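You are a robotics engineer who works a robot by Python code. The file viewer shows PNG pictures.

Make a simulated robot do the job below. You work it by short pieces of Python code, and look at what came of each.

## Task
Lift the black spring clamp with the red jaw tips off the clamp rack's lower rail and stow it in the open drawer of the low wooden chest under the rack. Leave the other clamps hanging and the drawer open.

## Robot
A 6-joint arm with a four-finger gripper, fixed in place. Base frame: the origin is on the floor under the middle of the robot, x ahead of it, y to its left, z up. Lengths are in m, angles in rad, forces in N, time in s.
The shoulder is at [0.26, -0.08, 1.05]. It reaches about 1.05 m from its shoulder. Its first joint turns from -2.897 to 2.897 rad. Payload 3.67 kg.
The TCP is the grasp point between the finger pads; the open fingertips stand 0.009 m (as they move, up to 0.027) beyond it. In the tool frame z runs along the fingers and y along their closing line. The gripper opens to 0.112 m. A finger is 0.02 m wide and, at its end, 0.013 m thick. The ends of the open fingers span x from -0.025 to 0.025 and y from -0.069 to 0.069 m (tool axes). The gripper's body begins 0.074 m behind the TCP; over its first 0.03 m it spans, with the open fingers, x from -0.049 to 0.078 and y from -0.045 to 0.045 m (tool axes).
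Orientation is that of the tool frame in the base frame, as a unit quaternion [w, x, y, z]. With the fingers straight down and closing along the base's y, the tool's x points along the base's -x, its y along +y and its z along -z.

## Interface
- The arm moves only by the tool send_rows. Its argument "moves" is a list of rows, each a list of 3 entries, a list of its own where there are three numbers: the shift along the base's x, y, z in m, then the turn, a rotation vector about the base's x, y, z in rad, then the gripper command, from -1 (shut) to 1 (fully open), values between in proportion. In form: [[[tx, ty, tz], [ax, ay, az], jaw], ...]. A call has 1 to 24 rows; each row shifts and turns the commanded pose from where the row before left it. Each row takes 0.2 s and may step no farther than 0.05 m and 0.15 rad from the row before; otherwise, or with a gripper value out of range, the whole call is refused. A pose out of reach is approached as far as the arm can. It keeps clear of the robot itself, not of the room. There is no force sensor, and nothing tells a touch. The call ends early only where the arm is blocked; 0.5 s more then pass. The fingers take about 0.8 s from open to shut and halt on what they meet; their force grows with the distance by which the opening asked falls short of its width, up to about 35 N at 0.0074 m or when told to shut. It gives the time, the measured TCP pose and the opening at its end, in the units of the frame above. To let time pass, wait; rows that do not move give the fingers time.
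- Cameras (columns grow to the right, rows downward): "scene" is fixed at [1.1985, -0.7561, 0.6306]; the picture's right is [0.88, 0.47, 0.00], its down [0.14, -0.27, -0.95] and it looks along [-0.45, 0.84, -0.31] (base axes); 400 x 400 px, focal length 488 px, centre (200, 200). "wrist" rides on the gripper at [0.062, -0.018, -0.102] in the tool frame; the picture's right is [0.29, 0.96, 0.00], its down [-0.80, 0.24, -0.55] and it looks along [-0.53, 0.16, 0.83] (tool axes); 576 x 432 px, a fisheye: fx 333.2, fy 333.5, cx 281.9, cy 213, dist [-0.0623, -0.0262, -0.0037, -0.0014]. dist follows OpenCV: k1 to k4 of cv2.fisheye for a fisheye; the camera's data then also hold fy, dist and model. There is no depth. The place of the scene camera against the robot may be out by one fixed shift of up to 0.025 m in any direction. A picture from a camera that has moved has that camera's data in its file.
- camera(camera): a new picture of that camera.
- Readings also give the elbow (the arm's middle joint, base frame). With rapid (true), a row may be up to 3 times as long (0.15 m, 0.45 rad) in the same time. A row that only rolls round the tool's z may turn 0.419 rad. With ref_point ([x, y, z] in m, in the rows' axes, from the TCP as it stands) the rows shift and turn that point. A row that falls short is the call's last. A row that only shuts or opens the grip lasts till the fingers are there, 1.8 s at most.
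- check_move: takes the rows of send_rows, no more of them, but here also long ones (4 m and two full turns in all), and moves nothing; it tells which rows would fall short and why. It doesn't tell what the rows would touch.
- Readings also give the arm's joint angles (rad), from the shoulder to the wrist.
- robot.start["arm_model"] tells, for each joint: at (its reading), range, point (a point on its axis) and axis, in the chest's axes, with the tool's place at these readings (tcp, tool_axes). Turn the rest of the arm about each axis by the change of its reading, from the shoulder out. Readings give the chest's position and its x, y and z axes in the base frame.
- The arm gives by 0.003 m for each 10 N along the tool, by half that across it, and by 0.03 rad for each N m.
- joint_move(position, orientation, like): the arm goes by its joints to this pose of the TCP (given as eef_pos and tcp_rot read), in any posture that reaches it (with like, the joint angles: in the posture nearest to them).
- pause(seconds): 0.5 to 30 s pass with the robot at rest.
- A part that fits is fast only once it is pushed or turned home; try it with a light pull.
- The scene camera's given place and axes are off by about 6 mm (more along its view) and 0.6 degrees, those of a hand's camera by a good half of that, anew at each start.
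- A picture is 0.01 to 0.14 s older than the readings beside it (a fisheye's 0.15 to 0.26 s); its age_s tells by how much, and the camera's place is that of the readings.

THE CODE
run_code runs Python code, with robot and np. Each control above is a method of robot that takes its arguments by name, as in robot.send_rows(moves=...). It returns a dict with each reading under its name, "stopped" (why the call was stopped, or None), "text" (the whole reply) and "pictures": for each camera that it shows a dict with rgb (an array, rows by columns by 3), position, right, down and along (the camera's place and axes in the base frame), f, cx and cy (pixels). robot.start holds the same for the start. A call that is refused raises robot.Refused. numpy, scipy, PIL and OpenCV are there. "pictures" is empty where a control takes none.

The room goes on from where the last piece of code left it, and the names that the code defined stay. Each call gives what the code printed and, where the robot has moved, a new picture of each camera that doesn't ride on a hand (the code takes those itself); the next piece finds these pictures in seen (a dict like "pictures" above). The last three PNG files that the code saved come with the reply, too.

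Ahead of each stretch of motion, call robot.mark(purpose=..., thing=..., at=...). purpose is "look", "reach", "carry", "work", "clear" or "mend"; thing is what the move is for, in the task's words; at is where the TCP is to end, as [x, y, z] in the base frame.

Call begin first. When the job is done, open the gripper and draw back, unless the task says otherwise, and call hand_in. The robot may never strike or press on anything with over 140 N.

Request:
begin()

```text
The code runs in /workdir/runs/start0.
time: 0.0
eef_pos: [0.7505, 0.0198, 0.619]
tcp_rot: [-0.001, -0.001, 1.0, 0.0]
width: 0.1119
joint angles: [-0.34, 1.065, 0.0, 1.906, 0.003, 0.171, 0.337]
elbow: [0.6271, 0.0489, 1.2221]
chest position: [0.2614, 0.0007, 1.0485]
chest axes: [[1.0, 0.0004, -0.0017], [-0.0004, 1.0, -0.0001], [0.0017, 0.0001, 1.0]]
at 0 s; pictures: scene
```

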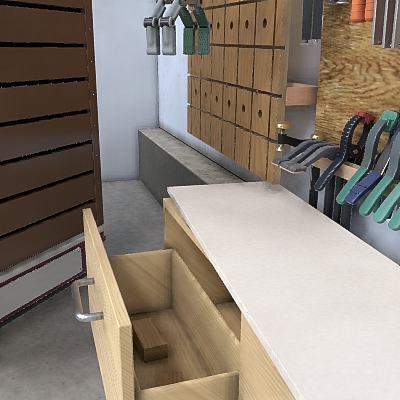

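```python
from PIL import Image
import json
s=robot.start
for k,v in s.items():
    if k!='pictures': print(k,v)
for k,p in s['pictures'].items():
    print(k,{a:b for a,b in p.items() if a!='rgb'})
r=robot.camera(camera='wrist')
w0=r['pictures']['wrist']
print({a:b for a,b in w0.items() if a!='rgb'})
Image.fromarray(w0['rgb']).resize((1152,864),Image.LANCZOS).save('w0.png')
s0=s['pictures']['scene']
Image.fromarray(s0['rgb']).resize((1200,1200),Image.LANCZOS).save('s0.png')
```

```text
stopped None
text time: 0.0
eef_pos: [0.7505, 0.0198, 0.619]
tcp_rot: [-0.001, -0.001, 1.0, 0.0]
width: 0.1119
joint angles: [-0.34, 1.065, 0.0, 1.906, 0.003, 0.171, 0.337]
elbow: [0.6271, 0.0489, 1.2221]
chest position: [0.2614, 0.0007, 1.0485]
chest axes: [[1.0, 0.0004, -0.0017], [-0.0004, 1.0, -0.0001], [0.0017, 0.0001, 1.0]]
time 0.0
eef_pos [0.7505, 0.0198, 0.619]
tcp_rot [-0.001, -0.001, 1.0, 0.0]
width 0.1119
joint angles [-0.34, 1.065, 0.0, 1.906, 0.003, 0.171, 0.337]
elbow [0.6271, 0.0489, 1.2221]
chest position [0.2614, 0.0007, 1.0485]
chest axes [[1.0, 0.0004, -0.0017], [-0.0004, 1.0, -0.0001], [0.0017, 0.0001, 1.0]]
arm_model {'at': [-0.33982, 1.0643, 0.0, 1.9052, 0.00297, 0.17157, 0.33632], 'range': [[-2.86234, 2.86234], [-1.46608, 2.05949], [0.0, 0.0], [0.03491, 2.56563], [-2.86234, 2.86234], [-2.00713, 2.00713], [-3.00197, 3.00197]], 'point': [[-0.0016, -0.0801, -0.1488], [-0.0018, -0.0801, 0.0012], [0.1029, -0.0431, 0.0631], [0.3658, 0.0499, 0.1725], [0.4226, 0.07, 0.061], [0.4871, 0.0195, -0.1909], [0.4872, 0.0195, -0.2609]], 'axis': [[0.0017, 0.0001, -1.0], [-0.3334, 0.9428, -0.0005], [0.0, 0.0, 0.0], [-0.3334, 0.9428, -0.0005], [0.1631, 0.0572, -0.9849], [-0.3307, 0.9437, 0.0], [0.0021, 0.0008, -1.0]], 'slides': [False, False, False, False, False, False, False], 'tcp':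 [0.4876, 0.0197, -0.4274], 'tool_axes': [[-1.0, -0.0006, -0.0021], [-0.0006, 1.0, 0.0008], [0.0021, 0.0008, -1.0]]}
scene {'position': array([ 1.1985, -0.7561,  0.6306]), 'right': array([0.8833, 0.4688, 0.    ]), 'down': array([ 0.1438, -0.271 , -0.9518]), 'along': array([-0.4462,  0.8407, -0.3068]), 'f': 488.0, 'cx': 200.0, 'cy': 200.0, 'age_s': 0.079}
wrist {'position': array([0.6881, 0.0014, 0.7207]), 'right': array([-0.2897,  0.9571,  0.002 ]), 'down': array([0.7969, 0.2401, 0.5543]), 'along': array([ 0.53  ,  0.1622, -0.8323]), 'f': 333.2, 'cx': 281.9, 'cy': 213.0, 'fy': 333.5, 'dist': array([-0.0623, -0.0262, -0.0037, -0.0014]), 'model': 'fisheye', 'age_s': 0.202}
{'position': array([0.6881, 0.0014, 0.7207]), 'right': array([-0.2897,  0.9571,  0.002 ]), 'down': array([0.7969, 0.2401, 0.5543]), 'along': array([ 0.53  ,  0.1622, -0.8323]), 'f': 333.2, 'cx': 281.9, 'cy': 213.0, 'fy': 333.5, 'dist': array([-0.0623, -0.0262, -0.0037, -0.0014]), 'model': 'fisheye', 'age_s': 0.202}
at 0 s; pictures: w0.png, s0.png
```

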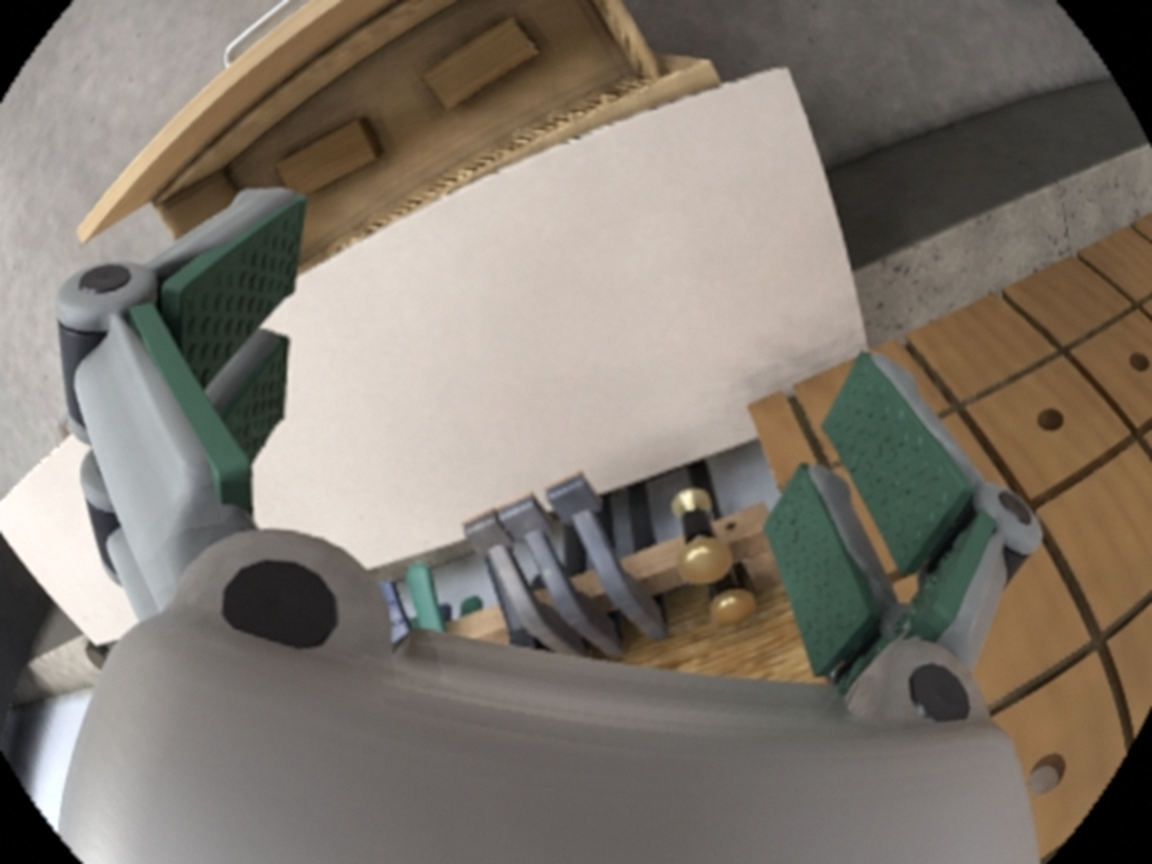

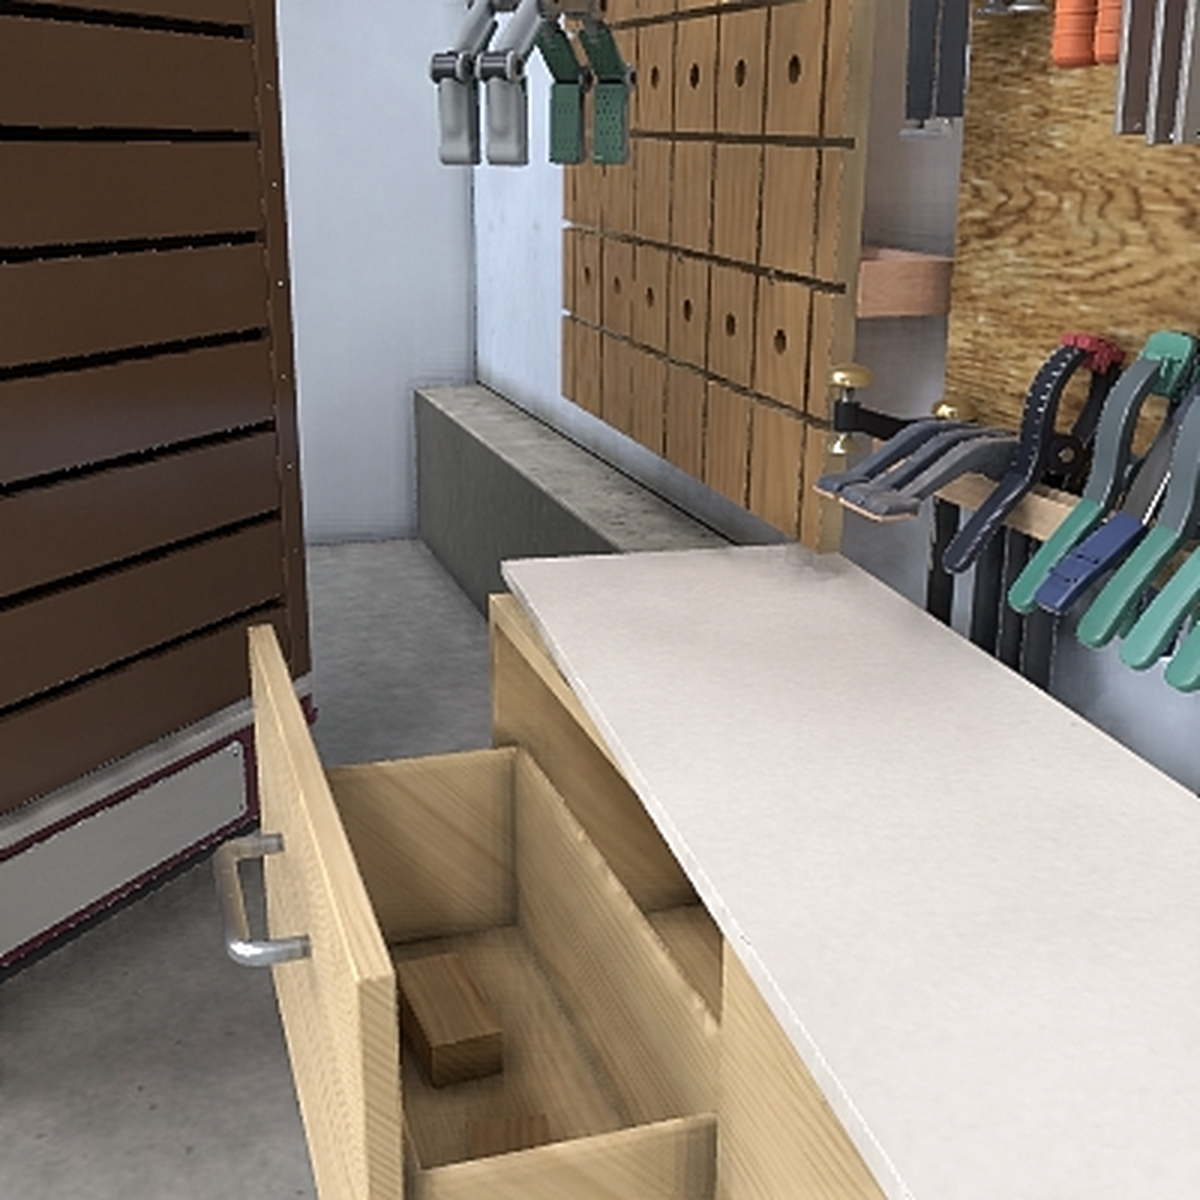

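```python
import cv2
from scipy.spatial.transform import Rotation as R
def crop(p,x0,y0,x1,y1,k,name,grid=None):
    im=Image.fromarray(p['rgb']).crop((x0,y0,x1,y1)).resize(((x1-x0)*k,(y1-y0)*k),Image.BICUBIC)
    if grid:
        from PIL import ImageDraw
        d=ImageDraw.Draw(im)
        for x in range((x0//grid+1)*grid,x1,grid):
            d.line([((x-x0+.5)*k,0),((x-x0+.5)*k,10)],fill=(255,255,0)); d.text(((x-x0+.5)*k+2,10),str(x),fill=(255,255,0))
        for y in range((y0//grid+1)*grid,y1,grid):
            d.line([(0,(y-y0+.5)*k),(10,(y-y0+.5)*k)],fill=(255,255,0)); d.text((12,(y-y0+.5)*k-5),str(y),fill=(255,255,0))
    im.save(name)
def ray(p,u,v):
    if p.get('model')=='fisheye':
        K=np.array([[p['f'],0,p['cx']],[0,p['fy'],p['cy']],[0,0,1]])
        x,y=cv2.fisheye.undistortPoints(np.array([[[u,v]]],float),K,np.array(p['dist']))[0,0]
    else:
        x=(u-p['cx'])/p['f'];y=(v-p['cy'])/p['f']
    d=x*p['right']+y*p['down']+p['along']
    return np.array(p['position']),d/np.linalg.norm(d)
def proj(p,X):
    X=np.atleast_2d(X)-p['position']
    c=np.stack([X@p['right'],X@p['down'],X@p['along']],1)
    if p.get('model')=='fisheye':
        r=np.hypot(c[:,0],c[:,1]);th=np.arctan2(r,c[:,2]);k=p['dist']
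        td=th*(1+k[0]*th**2+k[1]*th**4+k[2]*th**6+k[3]*th**8)
        return np.stack([p['cx']+p['f']*td*c[:,0]/r,p['cy']+p['fy']*td*c[:,1]/r],1)
    return np.stack([p['cx']+p['f']*c[:,0]/c[:,2],p['cy']+p['f']*c[:,1]/c[:,2]],1)
def tri(*obs):
    A=np.zeros((3,3));b=np.zeros(3);rs=[]
    for p,u,v in obs:
        o,d=ray(p,u,v);M=np.eye(3)-np.outer(d,d);A+=M;b+=M@o;rs.append((M,o))
    X=np.linalg.solve(A,b)
    return X.round(4),[round(float(np.linalg.norm(M@(X-o))),4) for M,o in rs]
def onp(p,u,v,ax,val):
    o,d=ray(p,u,v);return (o+d*(val-o[ax])/d[ax]).round(4)
crop(s0,260,90,400,240,8,'a.png',10)
crop(w0,170,200,420,360,5,'b.png',10)
print('top far-left corner',tri((s0,167,187),(w0,393,34)))
print('top far-right corner',tri((s0,265,181),(w0,433,172)))
print('brass knob',tri((s0,283,125),(w0,352,279)))
print('brass knob2',tri((s0,317,137),(w0,366,302)))
print('front near corner',tri((s0,120,327),(w0,39,117)))
print('far back drawer corner',tri((s0,173,249),(w0,325,39)))
```

```text
top far-left corner (array([0.6505, 0.1288, 0.3267]), [0.004, 0.004])
top far-right corner (array([0.816 , 0.2734, 0.3224]), [0.0066, 0.0066])
brass knob (array([0.9006, 0.1429, 0.4798]), [0.001, 0.001])
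brass knob2 (array([0.9556, 0.1931, 0.454 ]), [0.0001, 0.0001])
front near corner (array([ 0.8815, -0.3541,  0.3102]), [0.0032, 0.0032])
far back drawer corner (array([0.6938, 0.072 , 0.2077]), [0.0006, 0.0006])
at 0 s; pictures: a.png, b.png
```

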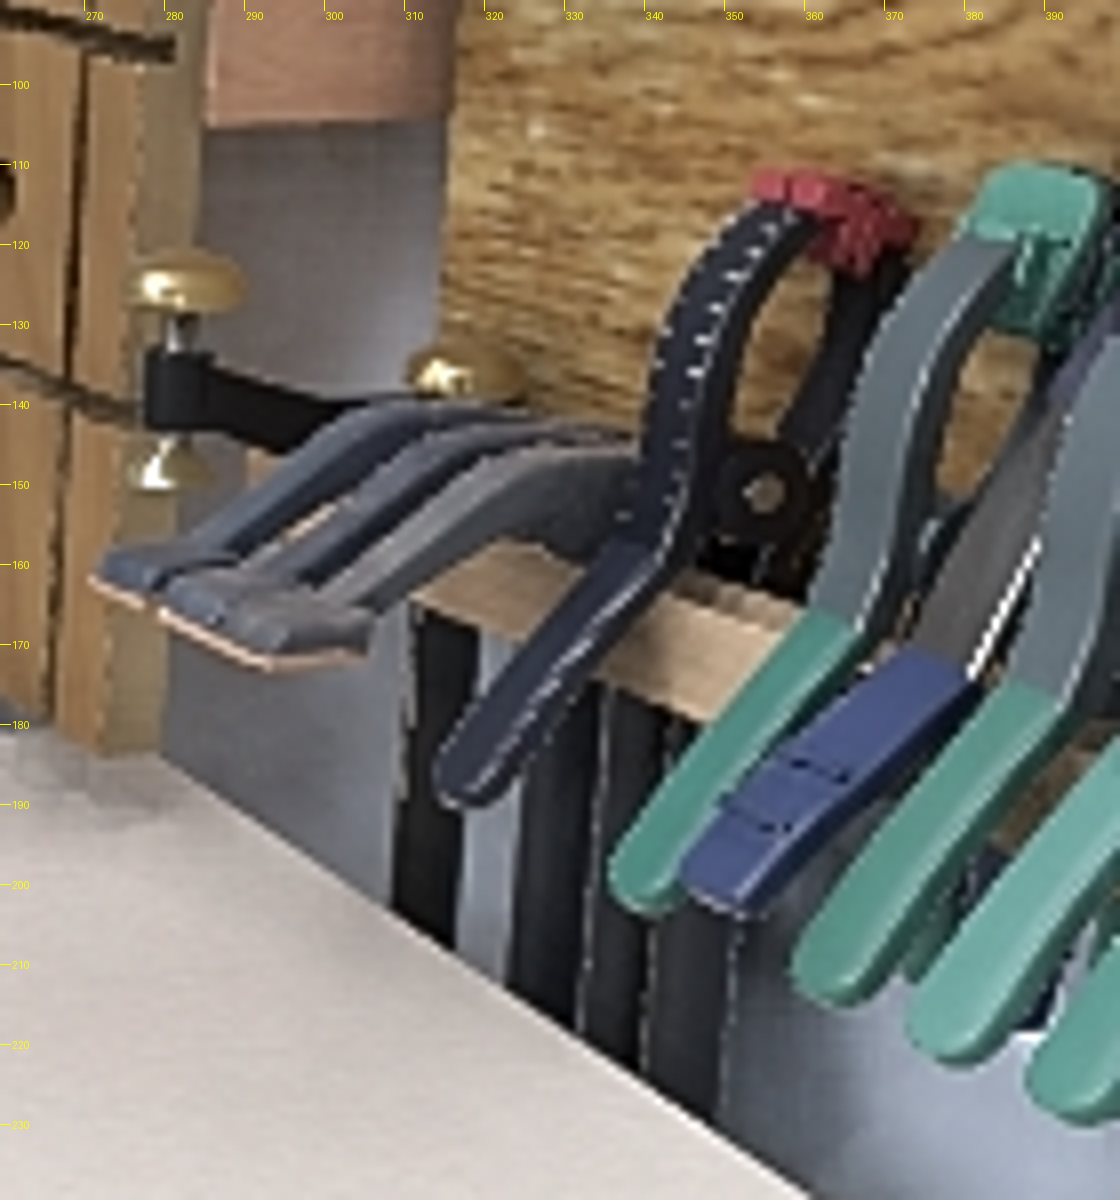

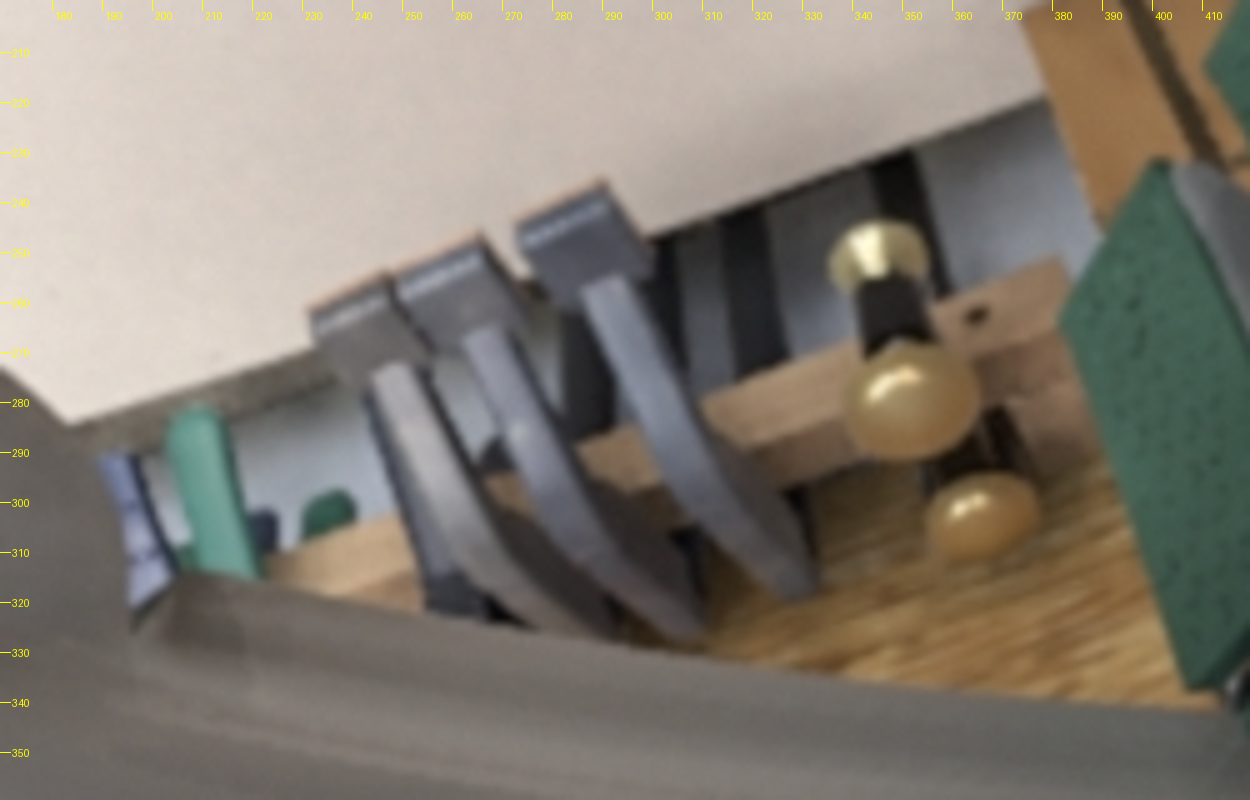

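```python
print('green tip',tri((s0,340.5,202),(w0,208,283)))
print('blue tip',tri((s0,349,202),(w0,193,291)))
print('grey pad1 far corner',tri((s0,271,162),(w0,290,236)))
print('grey pad3 near corner',tri((s0,293,172),(w0,232,262)))
for z in (0.32,0.325):
  print('top edges z',z)
  for uv in [(167,187),(265,181),(280,184),(399,265),(298,399),(240,308)]: print('s',uv,onp(s0,*uv,2,z))
  for uv in [(393,34),(433,172),(150,137),(183,284),(377,220),(0,250)]: print('w',uv,onp(w0,*uv,2,z))
crop(s0,50,170,290,400,5,'a.png',10)
crop(w0,20,0,400,160,3,'b.png',20)
```

```text
green tip (array([ 1.0493e+00, -9.0000e-04,  3.8880e-01]), [0.0014, 0.0014])
blue tip (array([ 1.0659, -0.0204,  0.3969]), [0.0014, 0.0014])
grey pad1 far corner (array([0.9044, 0.0769, 0.4226]), [0.0006, 0.0006])
grey pad3 near corner (array([0.9631, 0.0221, 0.4231]), [0.0001, 0.0001])
top edges z 0.32
s (167, 187) [0.6359 0.1447 0.32  ]
s (265, 181) [0.8137 0.296  0.32  ]
s (280, 184) [0.8535 0.288  0.32  ]
s (399, 265) [ 1.1506 -0.0428  0.32  ]
s (298, 399) [ 1.1046 -0.3877  0.32  ]
s (240, 308) [ 0.9932 -0.2644  0.32  ]
w (393, 34) [0.6531 0.1333 0.32  ]
w (433, 172) [0.8108 0.27   0.32  ]
w (150, 137) [ 0.8765 -0.1274  0.32  ]
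w (183, 284) [ 1.1409 -0.0462  0.32  ]
w (377, 220) [0.9138 0.2213 0.32  ]
w (0, 250) [ 1.2546 -0.5669  0.32  ]
top edges z 0.325
s (167, 187) [0.645  0.1302 0.325 ]
s (265, 181) [0.8199 0.2791 0.325 ]
s (280, 184) [0.8591 0.2712 0.325 ]
s (399, 265) [ 1.1514 -0.0542  0.325 ]
s (298, 399) [ 1.1061 -0.3936  0.325 ]
s (240, 308) [ 0.9965 -0.2723  0.325 ]
w (393, 34) [0.6535 0.1317 0.325 ]
w (433, 172) [0.8093 0.2666 0.325 ]
w (150, 137) [ 0.8742 -0.1258  0.325 ]
w (183, 284) [ 1.1353 -0.0456  0.325 ]
w (377, 220) [0.911  0.2186 0.325 ]
w (0, 250) [ 1.2476 -0.5598  0.325 ]
at 0 s; pictures: a.png, b.png
```

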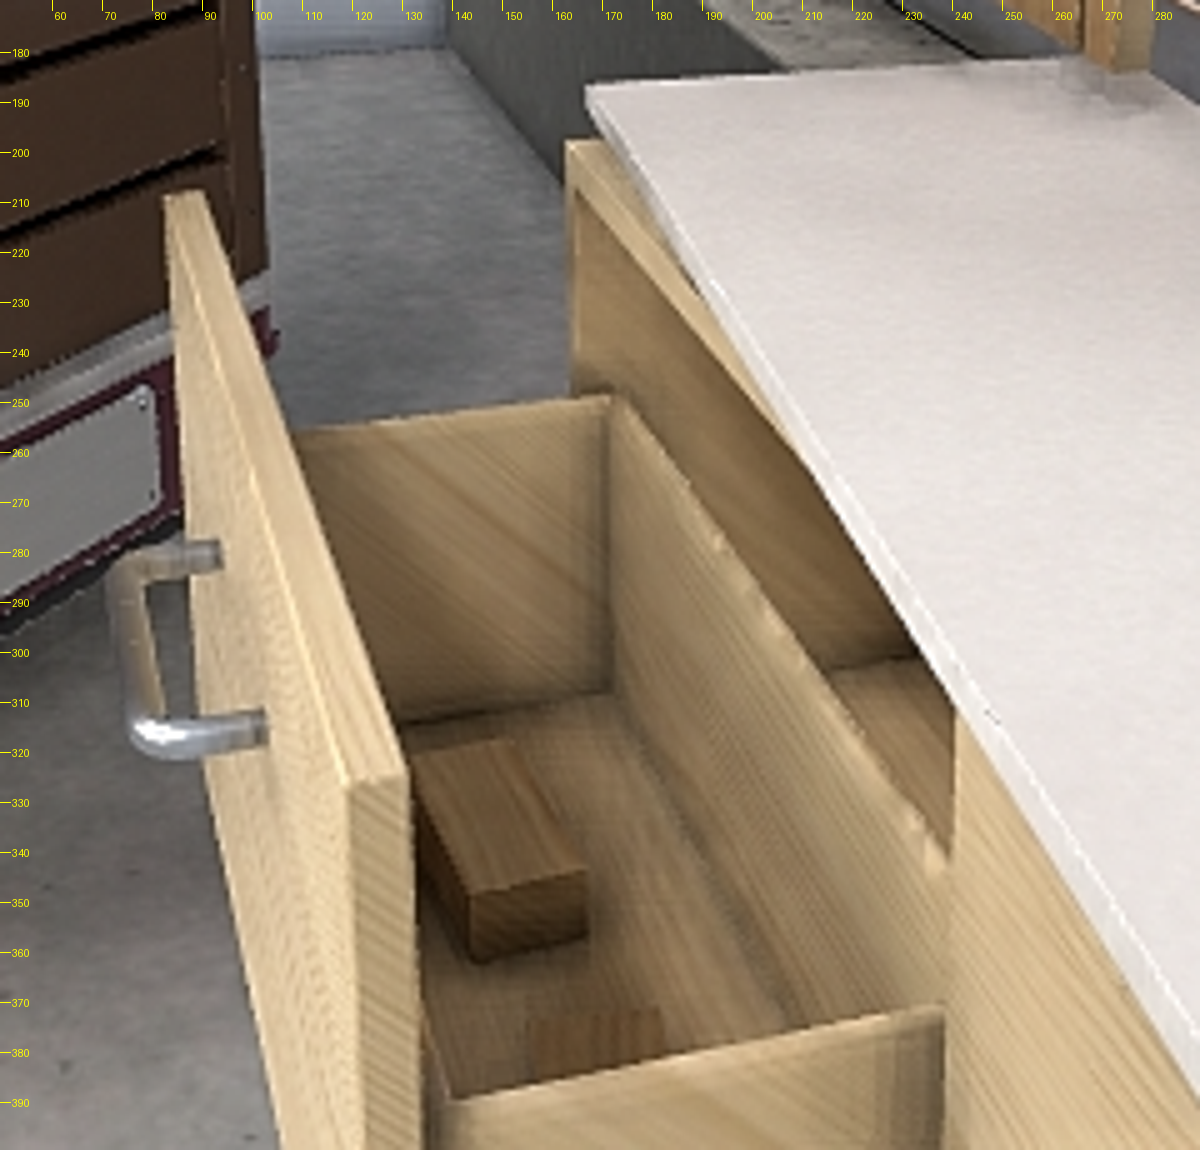

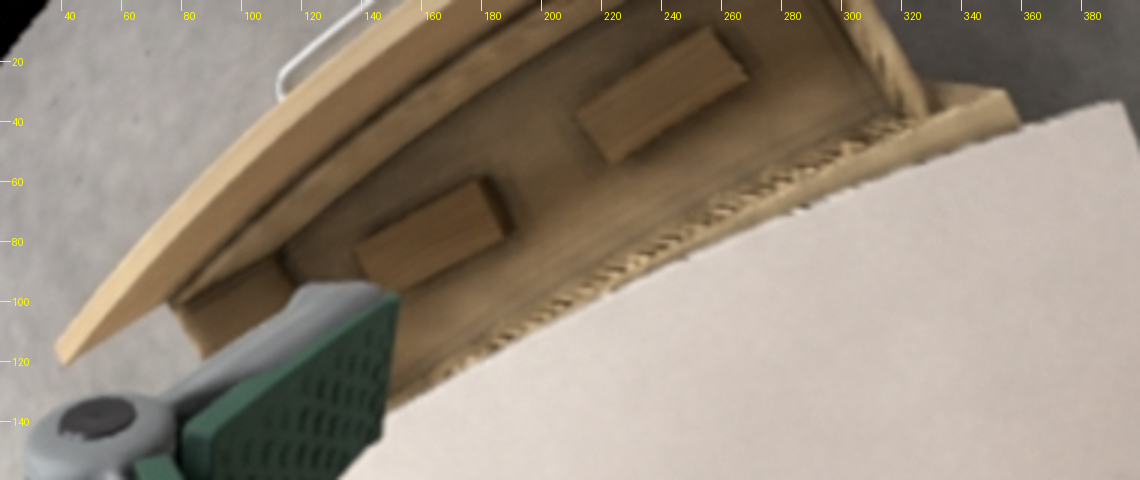

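```python
ang=np.radians(41.0)
n=np.array([np.cos(ang),np.sin(ang),0]);t=np.array([-np.sin(ang),np.cos(ang),0]);ez=np.array([0,0,1.])
B=np.stack([n,t,ez],1)
L=lambda X:(B.T@np.array(X)).round(4)
W=lambda a:B@np.array(a)
def T(name,*o):
    X,e=tri(*o);print(name,L(X),e);return L(X)
def onl(p,u,v,ax,val):
    o,d=ray(p,u,v);o=B.T@o;d=B.T@d;return (o+d*(val-o[ax])/d[ax]).round(4)
T('green tip',(s0,340.5,202),(w0,208,283))
T('blue tip',(s0,349,202),(w0,193,291))
T('black tip',(s0,317.5,189),(w0,245,277))
T('pad1',(s0,271,162),(w0,290,236))
T('pad3',(s0,293,172),(w0,232,262))
T('knob',(s0,283,125),(w0,352,279))
T('knob2',(s0,317,137),(w0,366,302))
T('top corner',(s0,167,187),(w0,393,34))
T('carcass corner',(s0,163,198),(w0,354,30))
T('front near out',(s0,119,326),(w0,38,116))
T('front near in',(s0,131,324),(w0,42,121))
T('drawer back far',(s0,173,249),(w0,325,39))
T('drawer floor back far',(s0,172,308),(w0,310,42))
T('block1 near back top',(s0,166,343),(w0,224,54))
T('block1 near front top',(s0,143,348),(w0,212,38))
T('block1 far back top',(s0,151,317),(w0,269,25))
T('block2 far back top',(s0,181,371),(w0,186,77))
T('block2 far front top',(s0,155,373),(w0,178,60))
print('front top edge',[onl(s0,*uv,2,.31) for uv in [(83,209),(90,208),(119,326),(131,324)]])
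print('top edge',[onl(s0,*uv,2,.325) for uv in [(167,187),(240,303),(298,399)]],[onl(w0,*uv,2,.325) for uv in [(393,34),(280,70),(150,137)]])
print('drawer rim',[onl(s0,*uv,2,.208) for uv in [(110,255),(173,249),(238,371),(140,390),(238,342)]])
print('floor',[onl(s0,*uv,2,.1) for uv in [(130,314),(172,308),(208,375),(145,362),(167,357)]])
print('block2',[onl(w0,*uv,2,.125) for uv in [(138,83),(178,60),(186,77)]])
for b in (-0.65,-0.64):
  print(b,[onl(s0,*uv,1,b) for uv in [(317.5,189),(355,151),(362,112),(342,158),(340,135),(374,118)]])
print('scene cam',L(s0['position']),'tcp',L(s['eef_pos']),'shoulder',L([.26,-.08,1.05]))
```

```text
green tip [ 0.7913 -0.6891  0.3888] [0.0014, 0.0014]
blue tip [ 0.7911 -0.7147  0.3969] [0.0014, 0.0014]
black tip [ 0.7872 -0.6252  0.3961] [0.0046, 0.0046]
pad1 [ 0.733  -0.5353  0.4226] [0.0006, 0.0006]
pad3 [ 0.7414 -0.6152  0.4231] [0.0001, 0.0001]
knob [ 0.7734 -0.483   0.4798] [0.001, 0.001]
knob2 [ 0.8479 -0.4812  0.454 ] [0.0001, 0.0001]
top corner [ 0.5754 -0.3296  0.3267] [0.004, 0.004]
carcass corner [ 0.5585 -0.3728  0.3154] [0.003, 0.003]
front near out [ 0.4311 -0.8453  0.3116] [0.0024, 0.0024]
front near in [ 0.4448 -0.8426  0.3109] [0.0018, 0.0018]
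drawer back far [ 0.5709 -0.4008  0.2077] [0.0006, 0.0006]
drawer floor back far [ 0.5715 -0.4164  0.0739] [0.0085, 0.0085]
block1 near back top [ 0.5283 -0.5724  0.0933] [0.0037, 0.0037]
block1 near front top [ 0.4861 -0.5784  0.0928] [0.0054, 0.0054]
block1 far back top [ 0.5131 -0.4728  0.0918] [0.0036, 0.0036]
block2 far back top [ 0.5369 -0.66    0.0937] [0.0004, 0.0004]
block2 far front top [ 0.4948 -0.657   0.0949] [0.0029, 0.0029]
front top edge [array([ 0.3887, -0.3924,  0.31  ]), array([ 0.4026, -0.3892,  0.31  ]), array([ 0.4289, -0.842 ,  0.31  ]), array([ 0.4432, -0.8408,  0.31  ])]
top edge [array([ 0.5722, -0.3249,  0.325 ]), array([ 0.577 , -0.8479,  0.325 ]), array([ 0.5765, -1.0227,  0.325 ])] [array([ 0.5796, -0.3294,  0.325 ]), array([ 0.5754, -0.4767,  0.325 ]), array([ 0.5772, -0.6685,  0.325 ])]
drawer rim [array([ 0.4364, -0.4025,  0.208 ]), array([ 0.5702, -0.4015,  0.208 ]), array([ 0.5843, -0.8257,  0.208 ]), array([ 0.4509, -0.8337,  0.208 ]), array([ 0.6043, -0.7614,  0.208 ])]
floor [array([ 0.4675, -0.4647,  0.1   ]), array([ 0.5557, -0.4607,  0.1   ]), array([ 0.5771, -0.6886,  0.1   ]), array([ 0.4783, -0.6298,  0.1   ]), array([ 0.5181, -0.6244,  0.1   ])]
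block2 [array([ 0.495 , -0.7412,  0.125 ]), array([ 0.4987, -0.6474,  0.125 ]), array([ 0.5364, -0.6496,  0.125 ])]
-0.65 [array([ 0.7709, -0.65  ,  0.4013]), array([ 0.8325, -0.65  ,  0.462 ]), array([ 0.8381, -0.65  ,  0.5252]), array([ 0.8102, -0.65  ,  0.4514]), array([ 0.803 , -0.65  ,  0.4896]), array([ 0.8607, -0.65  ,  0.5149])]
-0.64 [array([ 0.776, -0.64 ,  0.398]), array([ 0.8385, -0.64  ,  0.4596]), array([ 0.8441, -0.64  ,  0.5237]), array([ 0.8159, -0.64  ,  0.4489]), array([ 0.8085, -0.64  ,  0.4876]), array([ 0.8671, -0.64  ,  0.5132])]
scene cam [ 0.4085 -1.3569  0.6306] tcp [ 0.5794 -0.4774  0.619 ] shoulder [ 0.1437 -0.231   1.05  ]
at 0 s; pictures: none, as the robot has not moved
```

```python
from scipy.optimize import least_squares
am=s['arm_model'];CP=np.array(s['chest position']);CA=np.array(s['chest axes']).T
q0=np.array(am['at']);P=np.array(am['point']);AX=np.array(am['axis']);rng=np.array(am['range'])
def fk(q,full=False):
    Rm=np.eye(3);tr=np.zeros(3);pts=[]
    for i in range(7):
        pts.append(CP+CA@(Rm@P[i]+tr))
        if i==2: continue
        ax=AX[i]/np.linalg.norm(AX[i]);Ri=R.from_rotvec(ax*(q[i]-q0[i])).as_matrix()
        tr=tr+Rm@(P[i]-Ri@P[i]);Rm=Rm@Ri
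    p=CP+CA@(Rm@np.array(am['tcp'])+tr);Rt=CA@Rm@np.array(am['tool_axes']).T
    return (p,Rt,pts) if full else (p,Rt)
idx=[0,1,3,4,5,6]
def ik(p,Rt,qi):
    def f(x):
        q=np.zeros(7);q[idx]=x;pp,RR=fk(q)
        return np.r_[pp-p,0.3*R.from_matrix(RR@Rt.T).as_rotvec()]
    x0=np.clip(np.array(qi)[idx],rng[idx,0]+1e-4,rng[idx,1]-1e-4)
    r=least_squares(f,x0,bounds=(rng[idx,0],rng[idx,1]));q=np.zeros(7);q[idx]=r.x
    return q,np.linalg.norm(r.fun)
def Rg(phi):
    phi=np.radians(phi);z=W([np.cos(phi),0,-np.sin(phi)]);y=t;return np.stack([np.cross(y,z),y,z],1)
def q2R(q): return R.from_quat([q[1],q[2],q[3],q[0]]).as_matrix()
print(fk(q0))
for phi in (25,30,35,45):
    for pos in ([.83,-.645,.48],[.745,-.645,.53],[.83,-.645,.55]):
        q,e=ik(W(pos),Rg(phi),q0);print(phi,pos,q.round(2),round(e,4))
def Rd(sign,lam,mu,yaw=5):
    # x along sign*t, lean lam: fingers toward -t, mu: fingers toward +n
    z=-ez;x=sign*t;M=np.stack([x,np.cross(z,x),z],1)
    return (R.from_rotvec(ez*np.radians(yaw))*R.from_rotvec(-t*np.radians(mu))*R.from_rotvec(-n*np.radians(lam))).as_matrix()@M
print(B.T@Rd(-1,20,10,0))
for sign in (-1,1):
  for a,b in ((.5,-.47),(.53,-.5),(.53,-.55),(.48,-.55)):
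    for lam,mu in ((0,0),(15,0),(25,0),(15,10),(25,10)):
        qi=np.array([0,.5,0,.5,0,.3,-sign*1.5])
        zz=.25
        while zz>.05:
            q,e=ik(W([a,b,zz]),Rd(sign,lam,mu),qi)
            if e>5e-4:break
            qi=q;zz-=.005
        print(sign,a,b,lam,mu,round(zz+.005,3),qi.round(2))
```

```text
(array([0.74826554, 0.0205523 , 0.62026911]), array([[-1.00000333e+00, -9.98640000e-04,  3.99680000e-04],
       [-1.00021000e-03,  9.99999840e-01,  7.00840000e-04],
       [-3.99940000e-04,  7.01020000e-04, -1.00000365e+00]]))
25 [0.83, -0.645, 0.48] [-0.07  1.86  0.    0.87 -0.83 -0.83  0.33] 0.0
25 [0.745, -0.645, 0.53] [ 0.02  1.62  0.    1.37 -0.79 -1.03  0.12] 0.0
25 [0.83, -0.645, 0.55] [-0.07  1.65  0.    1.16 -0.78 -0.88  0.26] 0.0
30 [0.83, -0.645, 0.48] [-0.07  1.82  0.    0.92 -0.86 -0.75  0.35] 0.0
30 [0.745, -0.645, 0.53] [ 0.01  1.58  0.    1.4  -0.8  -0.93  0.13] 0.0
30 [0.83, -0.645, 0.55] [-0.08  1.61  0.    1.18 -0.81 -0.79  0.29] 0.0
35 [0.83, -0.645, 0.48] [-0.08  1.78  0.    0.96 -0.91 -0.66  0.39] 0.0
35 [0.745, -0.645, 0.53] [-0.    1.55  0.    1.42 -0.81 -0.83  0.16] 0.0
35 [0.83, -0.645, 0.55] [-0.09  1.58  0.    1.2  -0.86 -0.69  0.33] 0.0
45 [0.83, -0.645, 0.48] [-0.09  1.72  0.    0.98 -1.08 -0.49  0.56] 0.0
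45 [0.745, -0.645, 0.53] [-0.03  1.49  0.    1.43 -0.87 -0.63  0.24] 0.0
45 [0.83, -0.645, 0.55] [-0.1   1.54  0.    1.2  -1.02 -0.5   0.49] 0.0
[[-5.93911746e-02 -9.84807753e-01  1.63175911e-01]
 [-9.39692621e-01 -4.21509461e-17 -3.42020143e-01]
 [ 3.36824089e-01 -1.73648178e-01 -9.25416578e-01]]
-1 0.5 -0.47 0 0 0.255 [0.  0.5 0.  0.5 0.  0.3 1.5]
-1 0.5 -0.47 15 0 0.215 [-0.22  2.05  0.    0.92  1.69 -0.22  2.43]
-1 0.5 -0.47 25 0 0.225 [-0.36  2.06  0.    0.96  1.4  -0.4   2.85]
-1 0.5 -0.47 15 10 0.255 [0.  0.5 0.  0.5 0.  0.3 1.5]
-1 0.5 -0.47 25 10 0.255 [0.  0.5 0.  0.5 0.  0.3 1.5]
-1 0.53 -0.5 0 0 0.255 [0.  0.5 0.  0.5 0.  0.3 1.5]
-1 0.53 -0.5 15 0 0.22 [-0.14  2.05  0.    0.82  2.02 -0.23  2.01]
-1 0.53 -0.5 25 0 0.23 [-0.29  2.05  0.    0.86  1.58 -0.38  2.57]
-1 0.53 -0.5 15 10 0.255 [0.  0.5 0.  0.5 0.  0.3 1.5]
-1 0.53 -0.5 25 10 0.255 [0.  0.5 0.  0.5 0.  0.3 1.5]
-1 0.53 -0.55 0 0 0.255 [0.  0.5 0.  0.5 0.  0.3 1.5]
-1 0.53 -0.55 15 0 0.225 [-0.03  2.06  0.    0.76  2.19 -0.23  1.72]
-1 0.53 -0.55 25 0 0.235 [-0.18  2.05  0.    0.8   1.63 -0.35  2.4 ]
-1 0.53 -0.55 15 10 0.255 [0.  0.5 0.  0.5 0.  0.3 1.5]
-1 0.53 -0.55 25 10 0.255 [0.  0.5 0.  0.5 0.  0.3 1.5]
-1 0.48 -0.55 0 0 0.255 [0.  0.5 0.  0.5 0.  0.3 1.5]
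-1 0.48 -0.55 15 0 0.215 [-0.01  2.06  0.    0.84  1.84 -0.19  2.05]
-1 0.48 -0.55 25 0 0.23 [-0.17  2.05  0.    0.93  1.29 -0.36  2.76]
-1 0.48 -0.55 15 10 0.255 [0.  0.5 0.  0.5 0.  0.3 1.5]
-1 0.48 -0.55 25 10 0.255 [0.  0.5 0.  0.5 0.  0.3 1.5]
1 0.5 -0.47 0 0 0.205 [-0.27  2.05  0.    1.09 -0.41  0.    1.45]
1 0.5 -0.47 15 0 0.215 [-0.22  2.05  0.    0.92  1.68 -0.22 -0.71]
1 0.5 -0.47 25 0 0.225 [-0.36  2.06  0.    0.96  1.4  -0.4  -0.29]
1 0.5 -0.47 15 10 0.215 [-0.35  2.06  0.    1.1   0.52 -0.33  0.62]
1 0.5 -0.47 25 10 0.23 [-0.42  2.06  0.    1.11  0.8  -0.48  0.43]
1 0.53 -0.5 0 0 0.215 [-0.14  2.03  0.    1.12 -1.35  0.    2.25]
1 0.53 -0.5 15 0 0.22 [-0.14  2.05  0.    0.82  2.02 -0.23 -1.13]
1 0.53 -0.5 25 0 0.23 [-0.29  2.05  0.    0.86  1.58 -0.38 -0.57]
1 0.53 -0.5 15 10 0.22 [-0.28  2.05  0.    0.96  0.76 -0.21  0.31]
1 0.53 -0.5 25 10 0.23 [-0.35  2.06  0.    0.98  0.93 -0.4   0.21]
1 0.53 -0.55 0 0 0.255 [ 0.   0.5  0.   0.5  0.   0.3 -1.5]
1 0.53 -0.55 15 0 0.225 [-0.03  2.06  0.    0.76  2.19 -0.23 -1.42]
1 0.53 -0.55 25 0 0.235 [-0.18  2.05  0.    0.8   1.63 -0.35 -0.74]
1 0.53 -0.55 15 10 0.225 [-0.14  2.05  0.    0.85  1.08 -0.11 -0.16]
1 0.53 -0.55 25 10 0.235 [-0.24  2.05  0.    0.93  0.92 -0.35  0.1 ]
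1 0.48 -0.55 0 0 0.205 [ 0.    2.05  0.    1.09 -1.29  0.    2.06]
1 0.48 -0.55 15 0 0.215 [-0.01  2.06  0.    0.84  1.84 -0.19 -1.09]
1 0.48 -0.55 25 0 0.23 [-0.17  2.05  0.    0.93  1.29 -0.36 -0.38]
1 0.48 -0.55 15 10 0.215 [-0.15  2.06  0.    1.04  0.4  -0.27  0.54]
1 0.48 -0.55 25 10 0.23 [-0.21  2.05  0.    1.07  0.64 -0.45  0.37]
at 0 s; pictures: none, as the robot has not moved
```

```python
for a in (.72,.77,.82,.86):
    print(a,'orange',onl(s0,356,22,0,a),'grey',onl(s0,374,45,0,a),'dark',onl(s0,318,40,0,a))
def mkrows(poses,p0,R0,jaws):
    rows=[];pp,RR=np.array(p0),R0
    for (p,Rm),j in zip(poses,jaws):
        rows.append([[float(v) for v in (p-pp)],[float(v) for v in R.from_matrix(Rm@RR.T).as_rotvec()],float(j)]);pp,RR=p,Rm
    return rows
def ease(N,k=0.6):
    u=np.arange(1,N+1)/N;return (1-k)*u+k*(0.5-0.5*np.cos(np.pi*u))
def stat(rows): print(len(rows),'max step',max(np.linalg.norm(r[0]) for r in rows).round(3),max(np.linalg.norm(r[1]) for r in rows).round(3))
p1=W([.68,-.645,.582]);R1=Rg(35)
q1,e=ik(p1,R1,q0);print(q1.round(2),e)
pS=np.array(s['eef_pos']);RS=q2R(s['tcp_rot'])
pf,Rf=fk(q0);poses=[]
for u in ease(12):
    p,Rm=fk(q0+u*(q1-q0));Rm=R.from_matrix(Rm).as_matrix()
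    p=p+(1-u)*(pS-pf);poses.append((p,Rm));print(L(p),L(Rm[:,2]))
poses[-1]=(p1,R1)
rows=mkrows(poses,pS,RS,[1]*12);stat(rows)
print(robot.check_move(moves=rows)['text'])
```

```text
0.72 orange [ 0.72   -0.8123  0.6534] grey [ 0.72   -0.8547  0.6282] dark [ 0.72   -0.7177  0.6341]
0.77 orange [ 0.77   -0.7249  0.6571] grey [ 0.77   -0.7741  0.6278] dark [ 0.77   -0.6152  0.6346]
0.82 orange [ 0.82   -0.6375  0.6607] grey [ 0.82   -0.6935  0.6274] dark [ 0.82   -0.5126  0.6352]
0.86 orange [ 0.86   -0.5676  0.6637] grey [ 0.86   -0.629   0.6271] dark [ 0.86   -0.4305  0.6356]
[ 0.08  1.39  0.    1.7  -0.82 -0.92  0.05] 3.377228851125825e-10
[ 0.5865 -0.4912  0.6137] [ 0.0383 -0.0203 -0.9991]
[ 0.5966 -0.5102  0.6066] [ 0.094  -0.047  -0.9945]
[ 0.6091 -0.5329  0.5987] [ 0.1664 -0.0754 -0.9832]
[ 0.6232 -0.557   0.591 ] [ 0.2529 -0.1002 -0.9623]
[ 0.6376 -0.5803  0.5843] [ 0.3485 -0.1164 -0.9301]
[ 0.6511 -0.6008  0.5795] [ 0.4471 -0.1207 -0.8863]
[ 0.6624 -0.6172  0.5766] [ 0.5421 -0.1124 -0.8328]
[ 0.6709 -0.6291  0.5758] [ 0.6274 -0.0935 -0.7731]
[ 0.6763 -0.637   0.5765] [ 0.6987 -0.0683 -0.7121]
[ 0.6791 -0.6416  0.5782] [ 0.7542 -0.0415 -0.6553]
[ 0.68   -0.6439  0.5803] [ 0.7939 -0.0177 -0.6078]
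[ 0.68  -0.645  0.582] [ 0.8192 -0.     -0.5736]
12 max step 0.029 0.132
every row is in reach
at 0 s; pictures: scene
```

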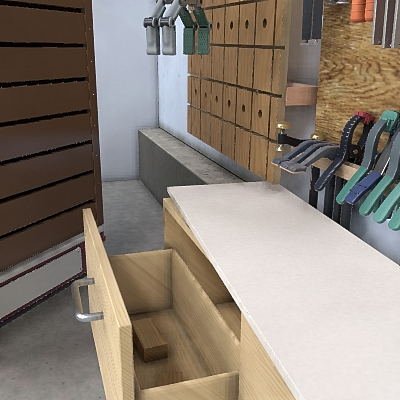

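```python
robot.mark(purpose='reach',thing='black spring clamp with the red jaw tips',at=[float(v) for v in W([.81,-.645,.49])])
r=robot.send_rows(moves=rows);print(r['text'])
print(L(r['eef_pos']),R.from_matrix(q2R(r['tcp_rot'])@R1.T).as_rotvec())
w1=robot.camera(camera='wrist')['pictures']['wrist']
Image.fromarray(w1['rgb']).resize((1152,864),Image.LANCZOS).save('w1.png')
```

```text
time: 3.5
eef_pos: [0.935, -0.0405, 0.5828]
tcp_rot: [0.434, -0.31, 0.83, 0.162]
width: 0.1119
joint angles: [0.075, 1.381, 0.0, 1.714, -0.81, -0.93, 0.038]
elbow: [0.6821, -0.1113, 1.0899]
joints allow a turn about the tool's z of: [2.967, -2.967]
chest position: [0.2618, -0.0005, 1.0476]
chest axes: [[1.0, -0.0001, -0.0018], [0.0001, 1.0, 0.0005], [0.0018, -0.0005, 1.0]]
[ 0.6791 -0.644   0.5828] [ 0.00223635 -0.00281871 -0.00076906]
at 3 s; pictures: scene, w1.png
```

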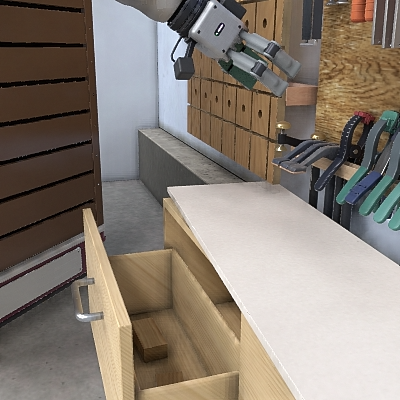

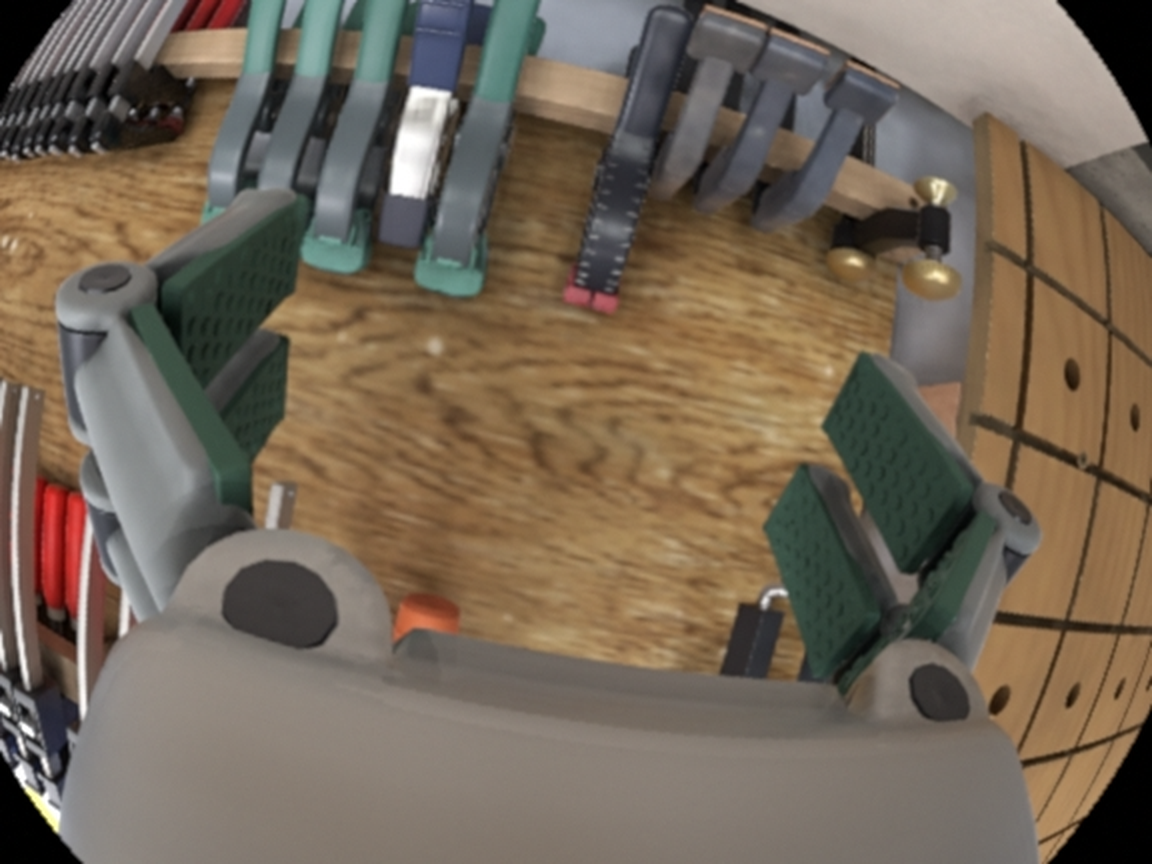

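```python
from PIL import ImageDraw
s1=seen['scene']
def ortho(p,ax,val,r1,r2,res,name,step=0.02):
    # plane ax=val in local coords; ax=0: columns -b, rows -z ; ax=1: columns a, rows -z; ax=2: columns -b, rows -a
    c=np.arange(r1[0],r1[1],res*np.sign(r1[1]-r1[0]));rr=np.arange(r2[0],r2[1],res*np.sign(r2[1]-r2[0]))
    C,RRr=np.meshgrid(c,rr);V=np.full_like(C,val)
    X={0:(V,C,RRr),1:(C,V,RRr),2:(RRr,C,V)}[ax]
    X=np.stack(X,-1).reshape(-1,3)@B.T
    uv=proj(p,X).reshape(*C.shape,2).astype(np.float32)
    im=Image.fromarray(cv2.remap(np.ascontiguousarray(p['rgb']),uv[...,0],uv[...,1],cv2.INTER_CUBIC));d=ImageDraw.Draw(im,'RGBA')
    for v in np.arange(np.ceil(min(r1)/step)*step,max(r1),step):
        x=abs(v-r1[0])/res;d.line([(x,0),(x,im.size[1])],fill=(255,255,0,60));d.text((x+2,2),'%.2f'%v,fill=(255,255,0))
    for v in np.arange(np.ceil(min(r2)/step)*step,max(r2),step):
        y=abs(v-r2[0])/res;d.line([(0,y),(im.size[0],y)],fill=(255,255,0,60));d.text((2,y+2),'%.2f'%v,fill=(255,255,0))
    im.save(name)
ortho(w1,0,.83,(-.46,-.80),(.72,.34),.00035,'a.png')
crop(w1,190,0,400,170,6,'b.png',10)
crop(s1,150,0,400,130,5,'c.png',10)
T('black near tip',(s0,317.5,189),(w1,334,5))
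T('red top',(s0,358,112),(w1,296,151))
T('green top',(s0,387,112),(w1,224,143))
T('orange',(s0,358,21),(w1,214,301))
T('grey bar',(s0,376,44),(w1,141,243))
T('knob',(w0,352,279),(w1,466,139))
T('knob s',(s0,283,125),(w1,466,139))
T('knob2',(w0,366,302),(w1,424,132))
T('pad1',(w0,290,236),(w1,449,41))
T('pad3',(w0,232,262),(w1,351,3))
T('pad3 s',(s0,293,172),(w1,351,3))
print(L(w1['position']))
```

```text
black near tip [ 0.7844 -0.6252  0.3941] [0.0012, 0.0012]
red top [ 0.8508 -0.6169  0.5205] [0.0001, 0.0001]
green top [ 0.8614 -0.6823  0.5285] [0.0001, 0.0001]
orange [ 0.8121 -0.6574  0.6604] [0.001, 0.001]
grey bar [ 0.8051 -0.7223  0.6285] [0.0004, 0.0004]
knob [ 0.7764 -0.4837  0.4777] [0.0016, 0.0016]
knob s [ 0.7718 -0.4889  0.4816] [0.0001, 0.0001]
knob2 [ 0.8545 -0.4829  0.4524] [0.003, 0.003]
pad1 [ 0.7369 -0.5367  0.4186] [0.0001, 0.0001]
pad3 [ 0.7468 -0.619   0.4178] [0.0011, 0.0011]
pad3 s [ 0.7391 -0.6211  0.4252] [0.0007, 0.0007]
[ 0.5586 -0.6621  0.5901]
at 3 s; pictures: a.png, b.png, c.png
```

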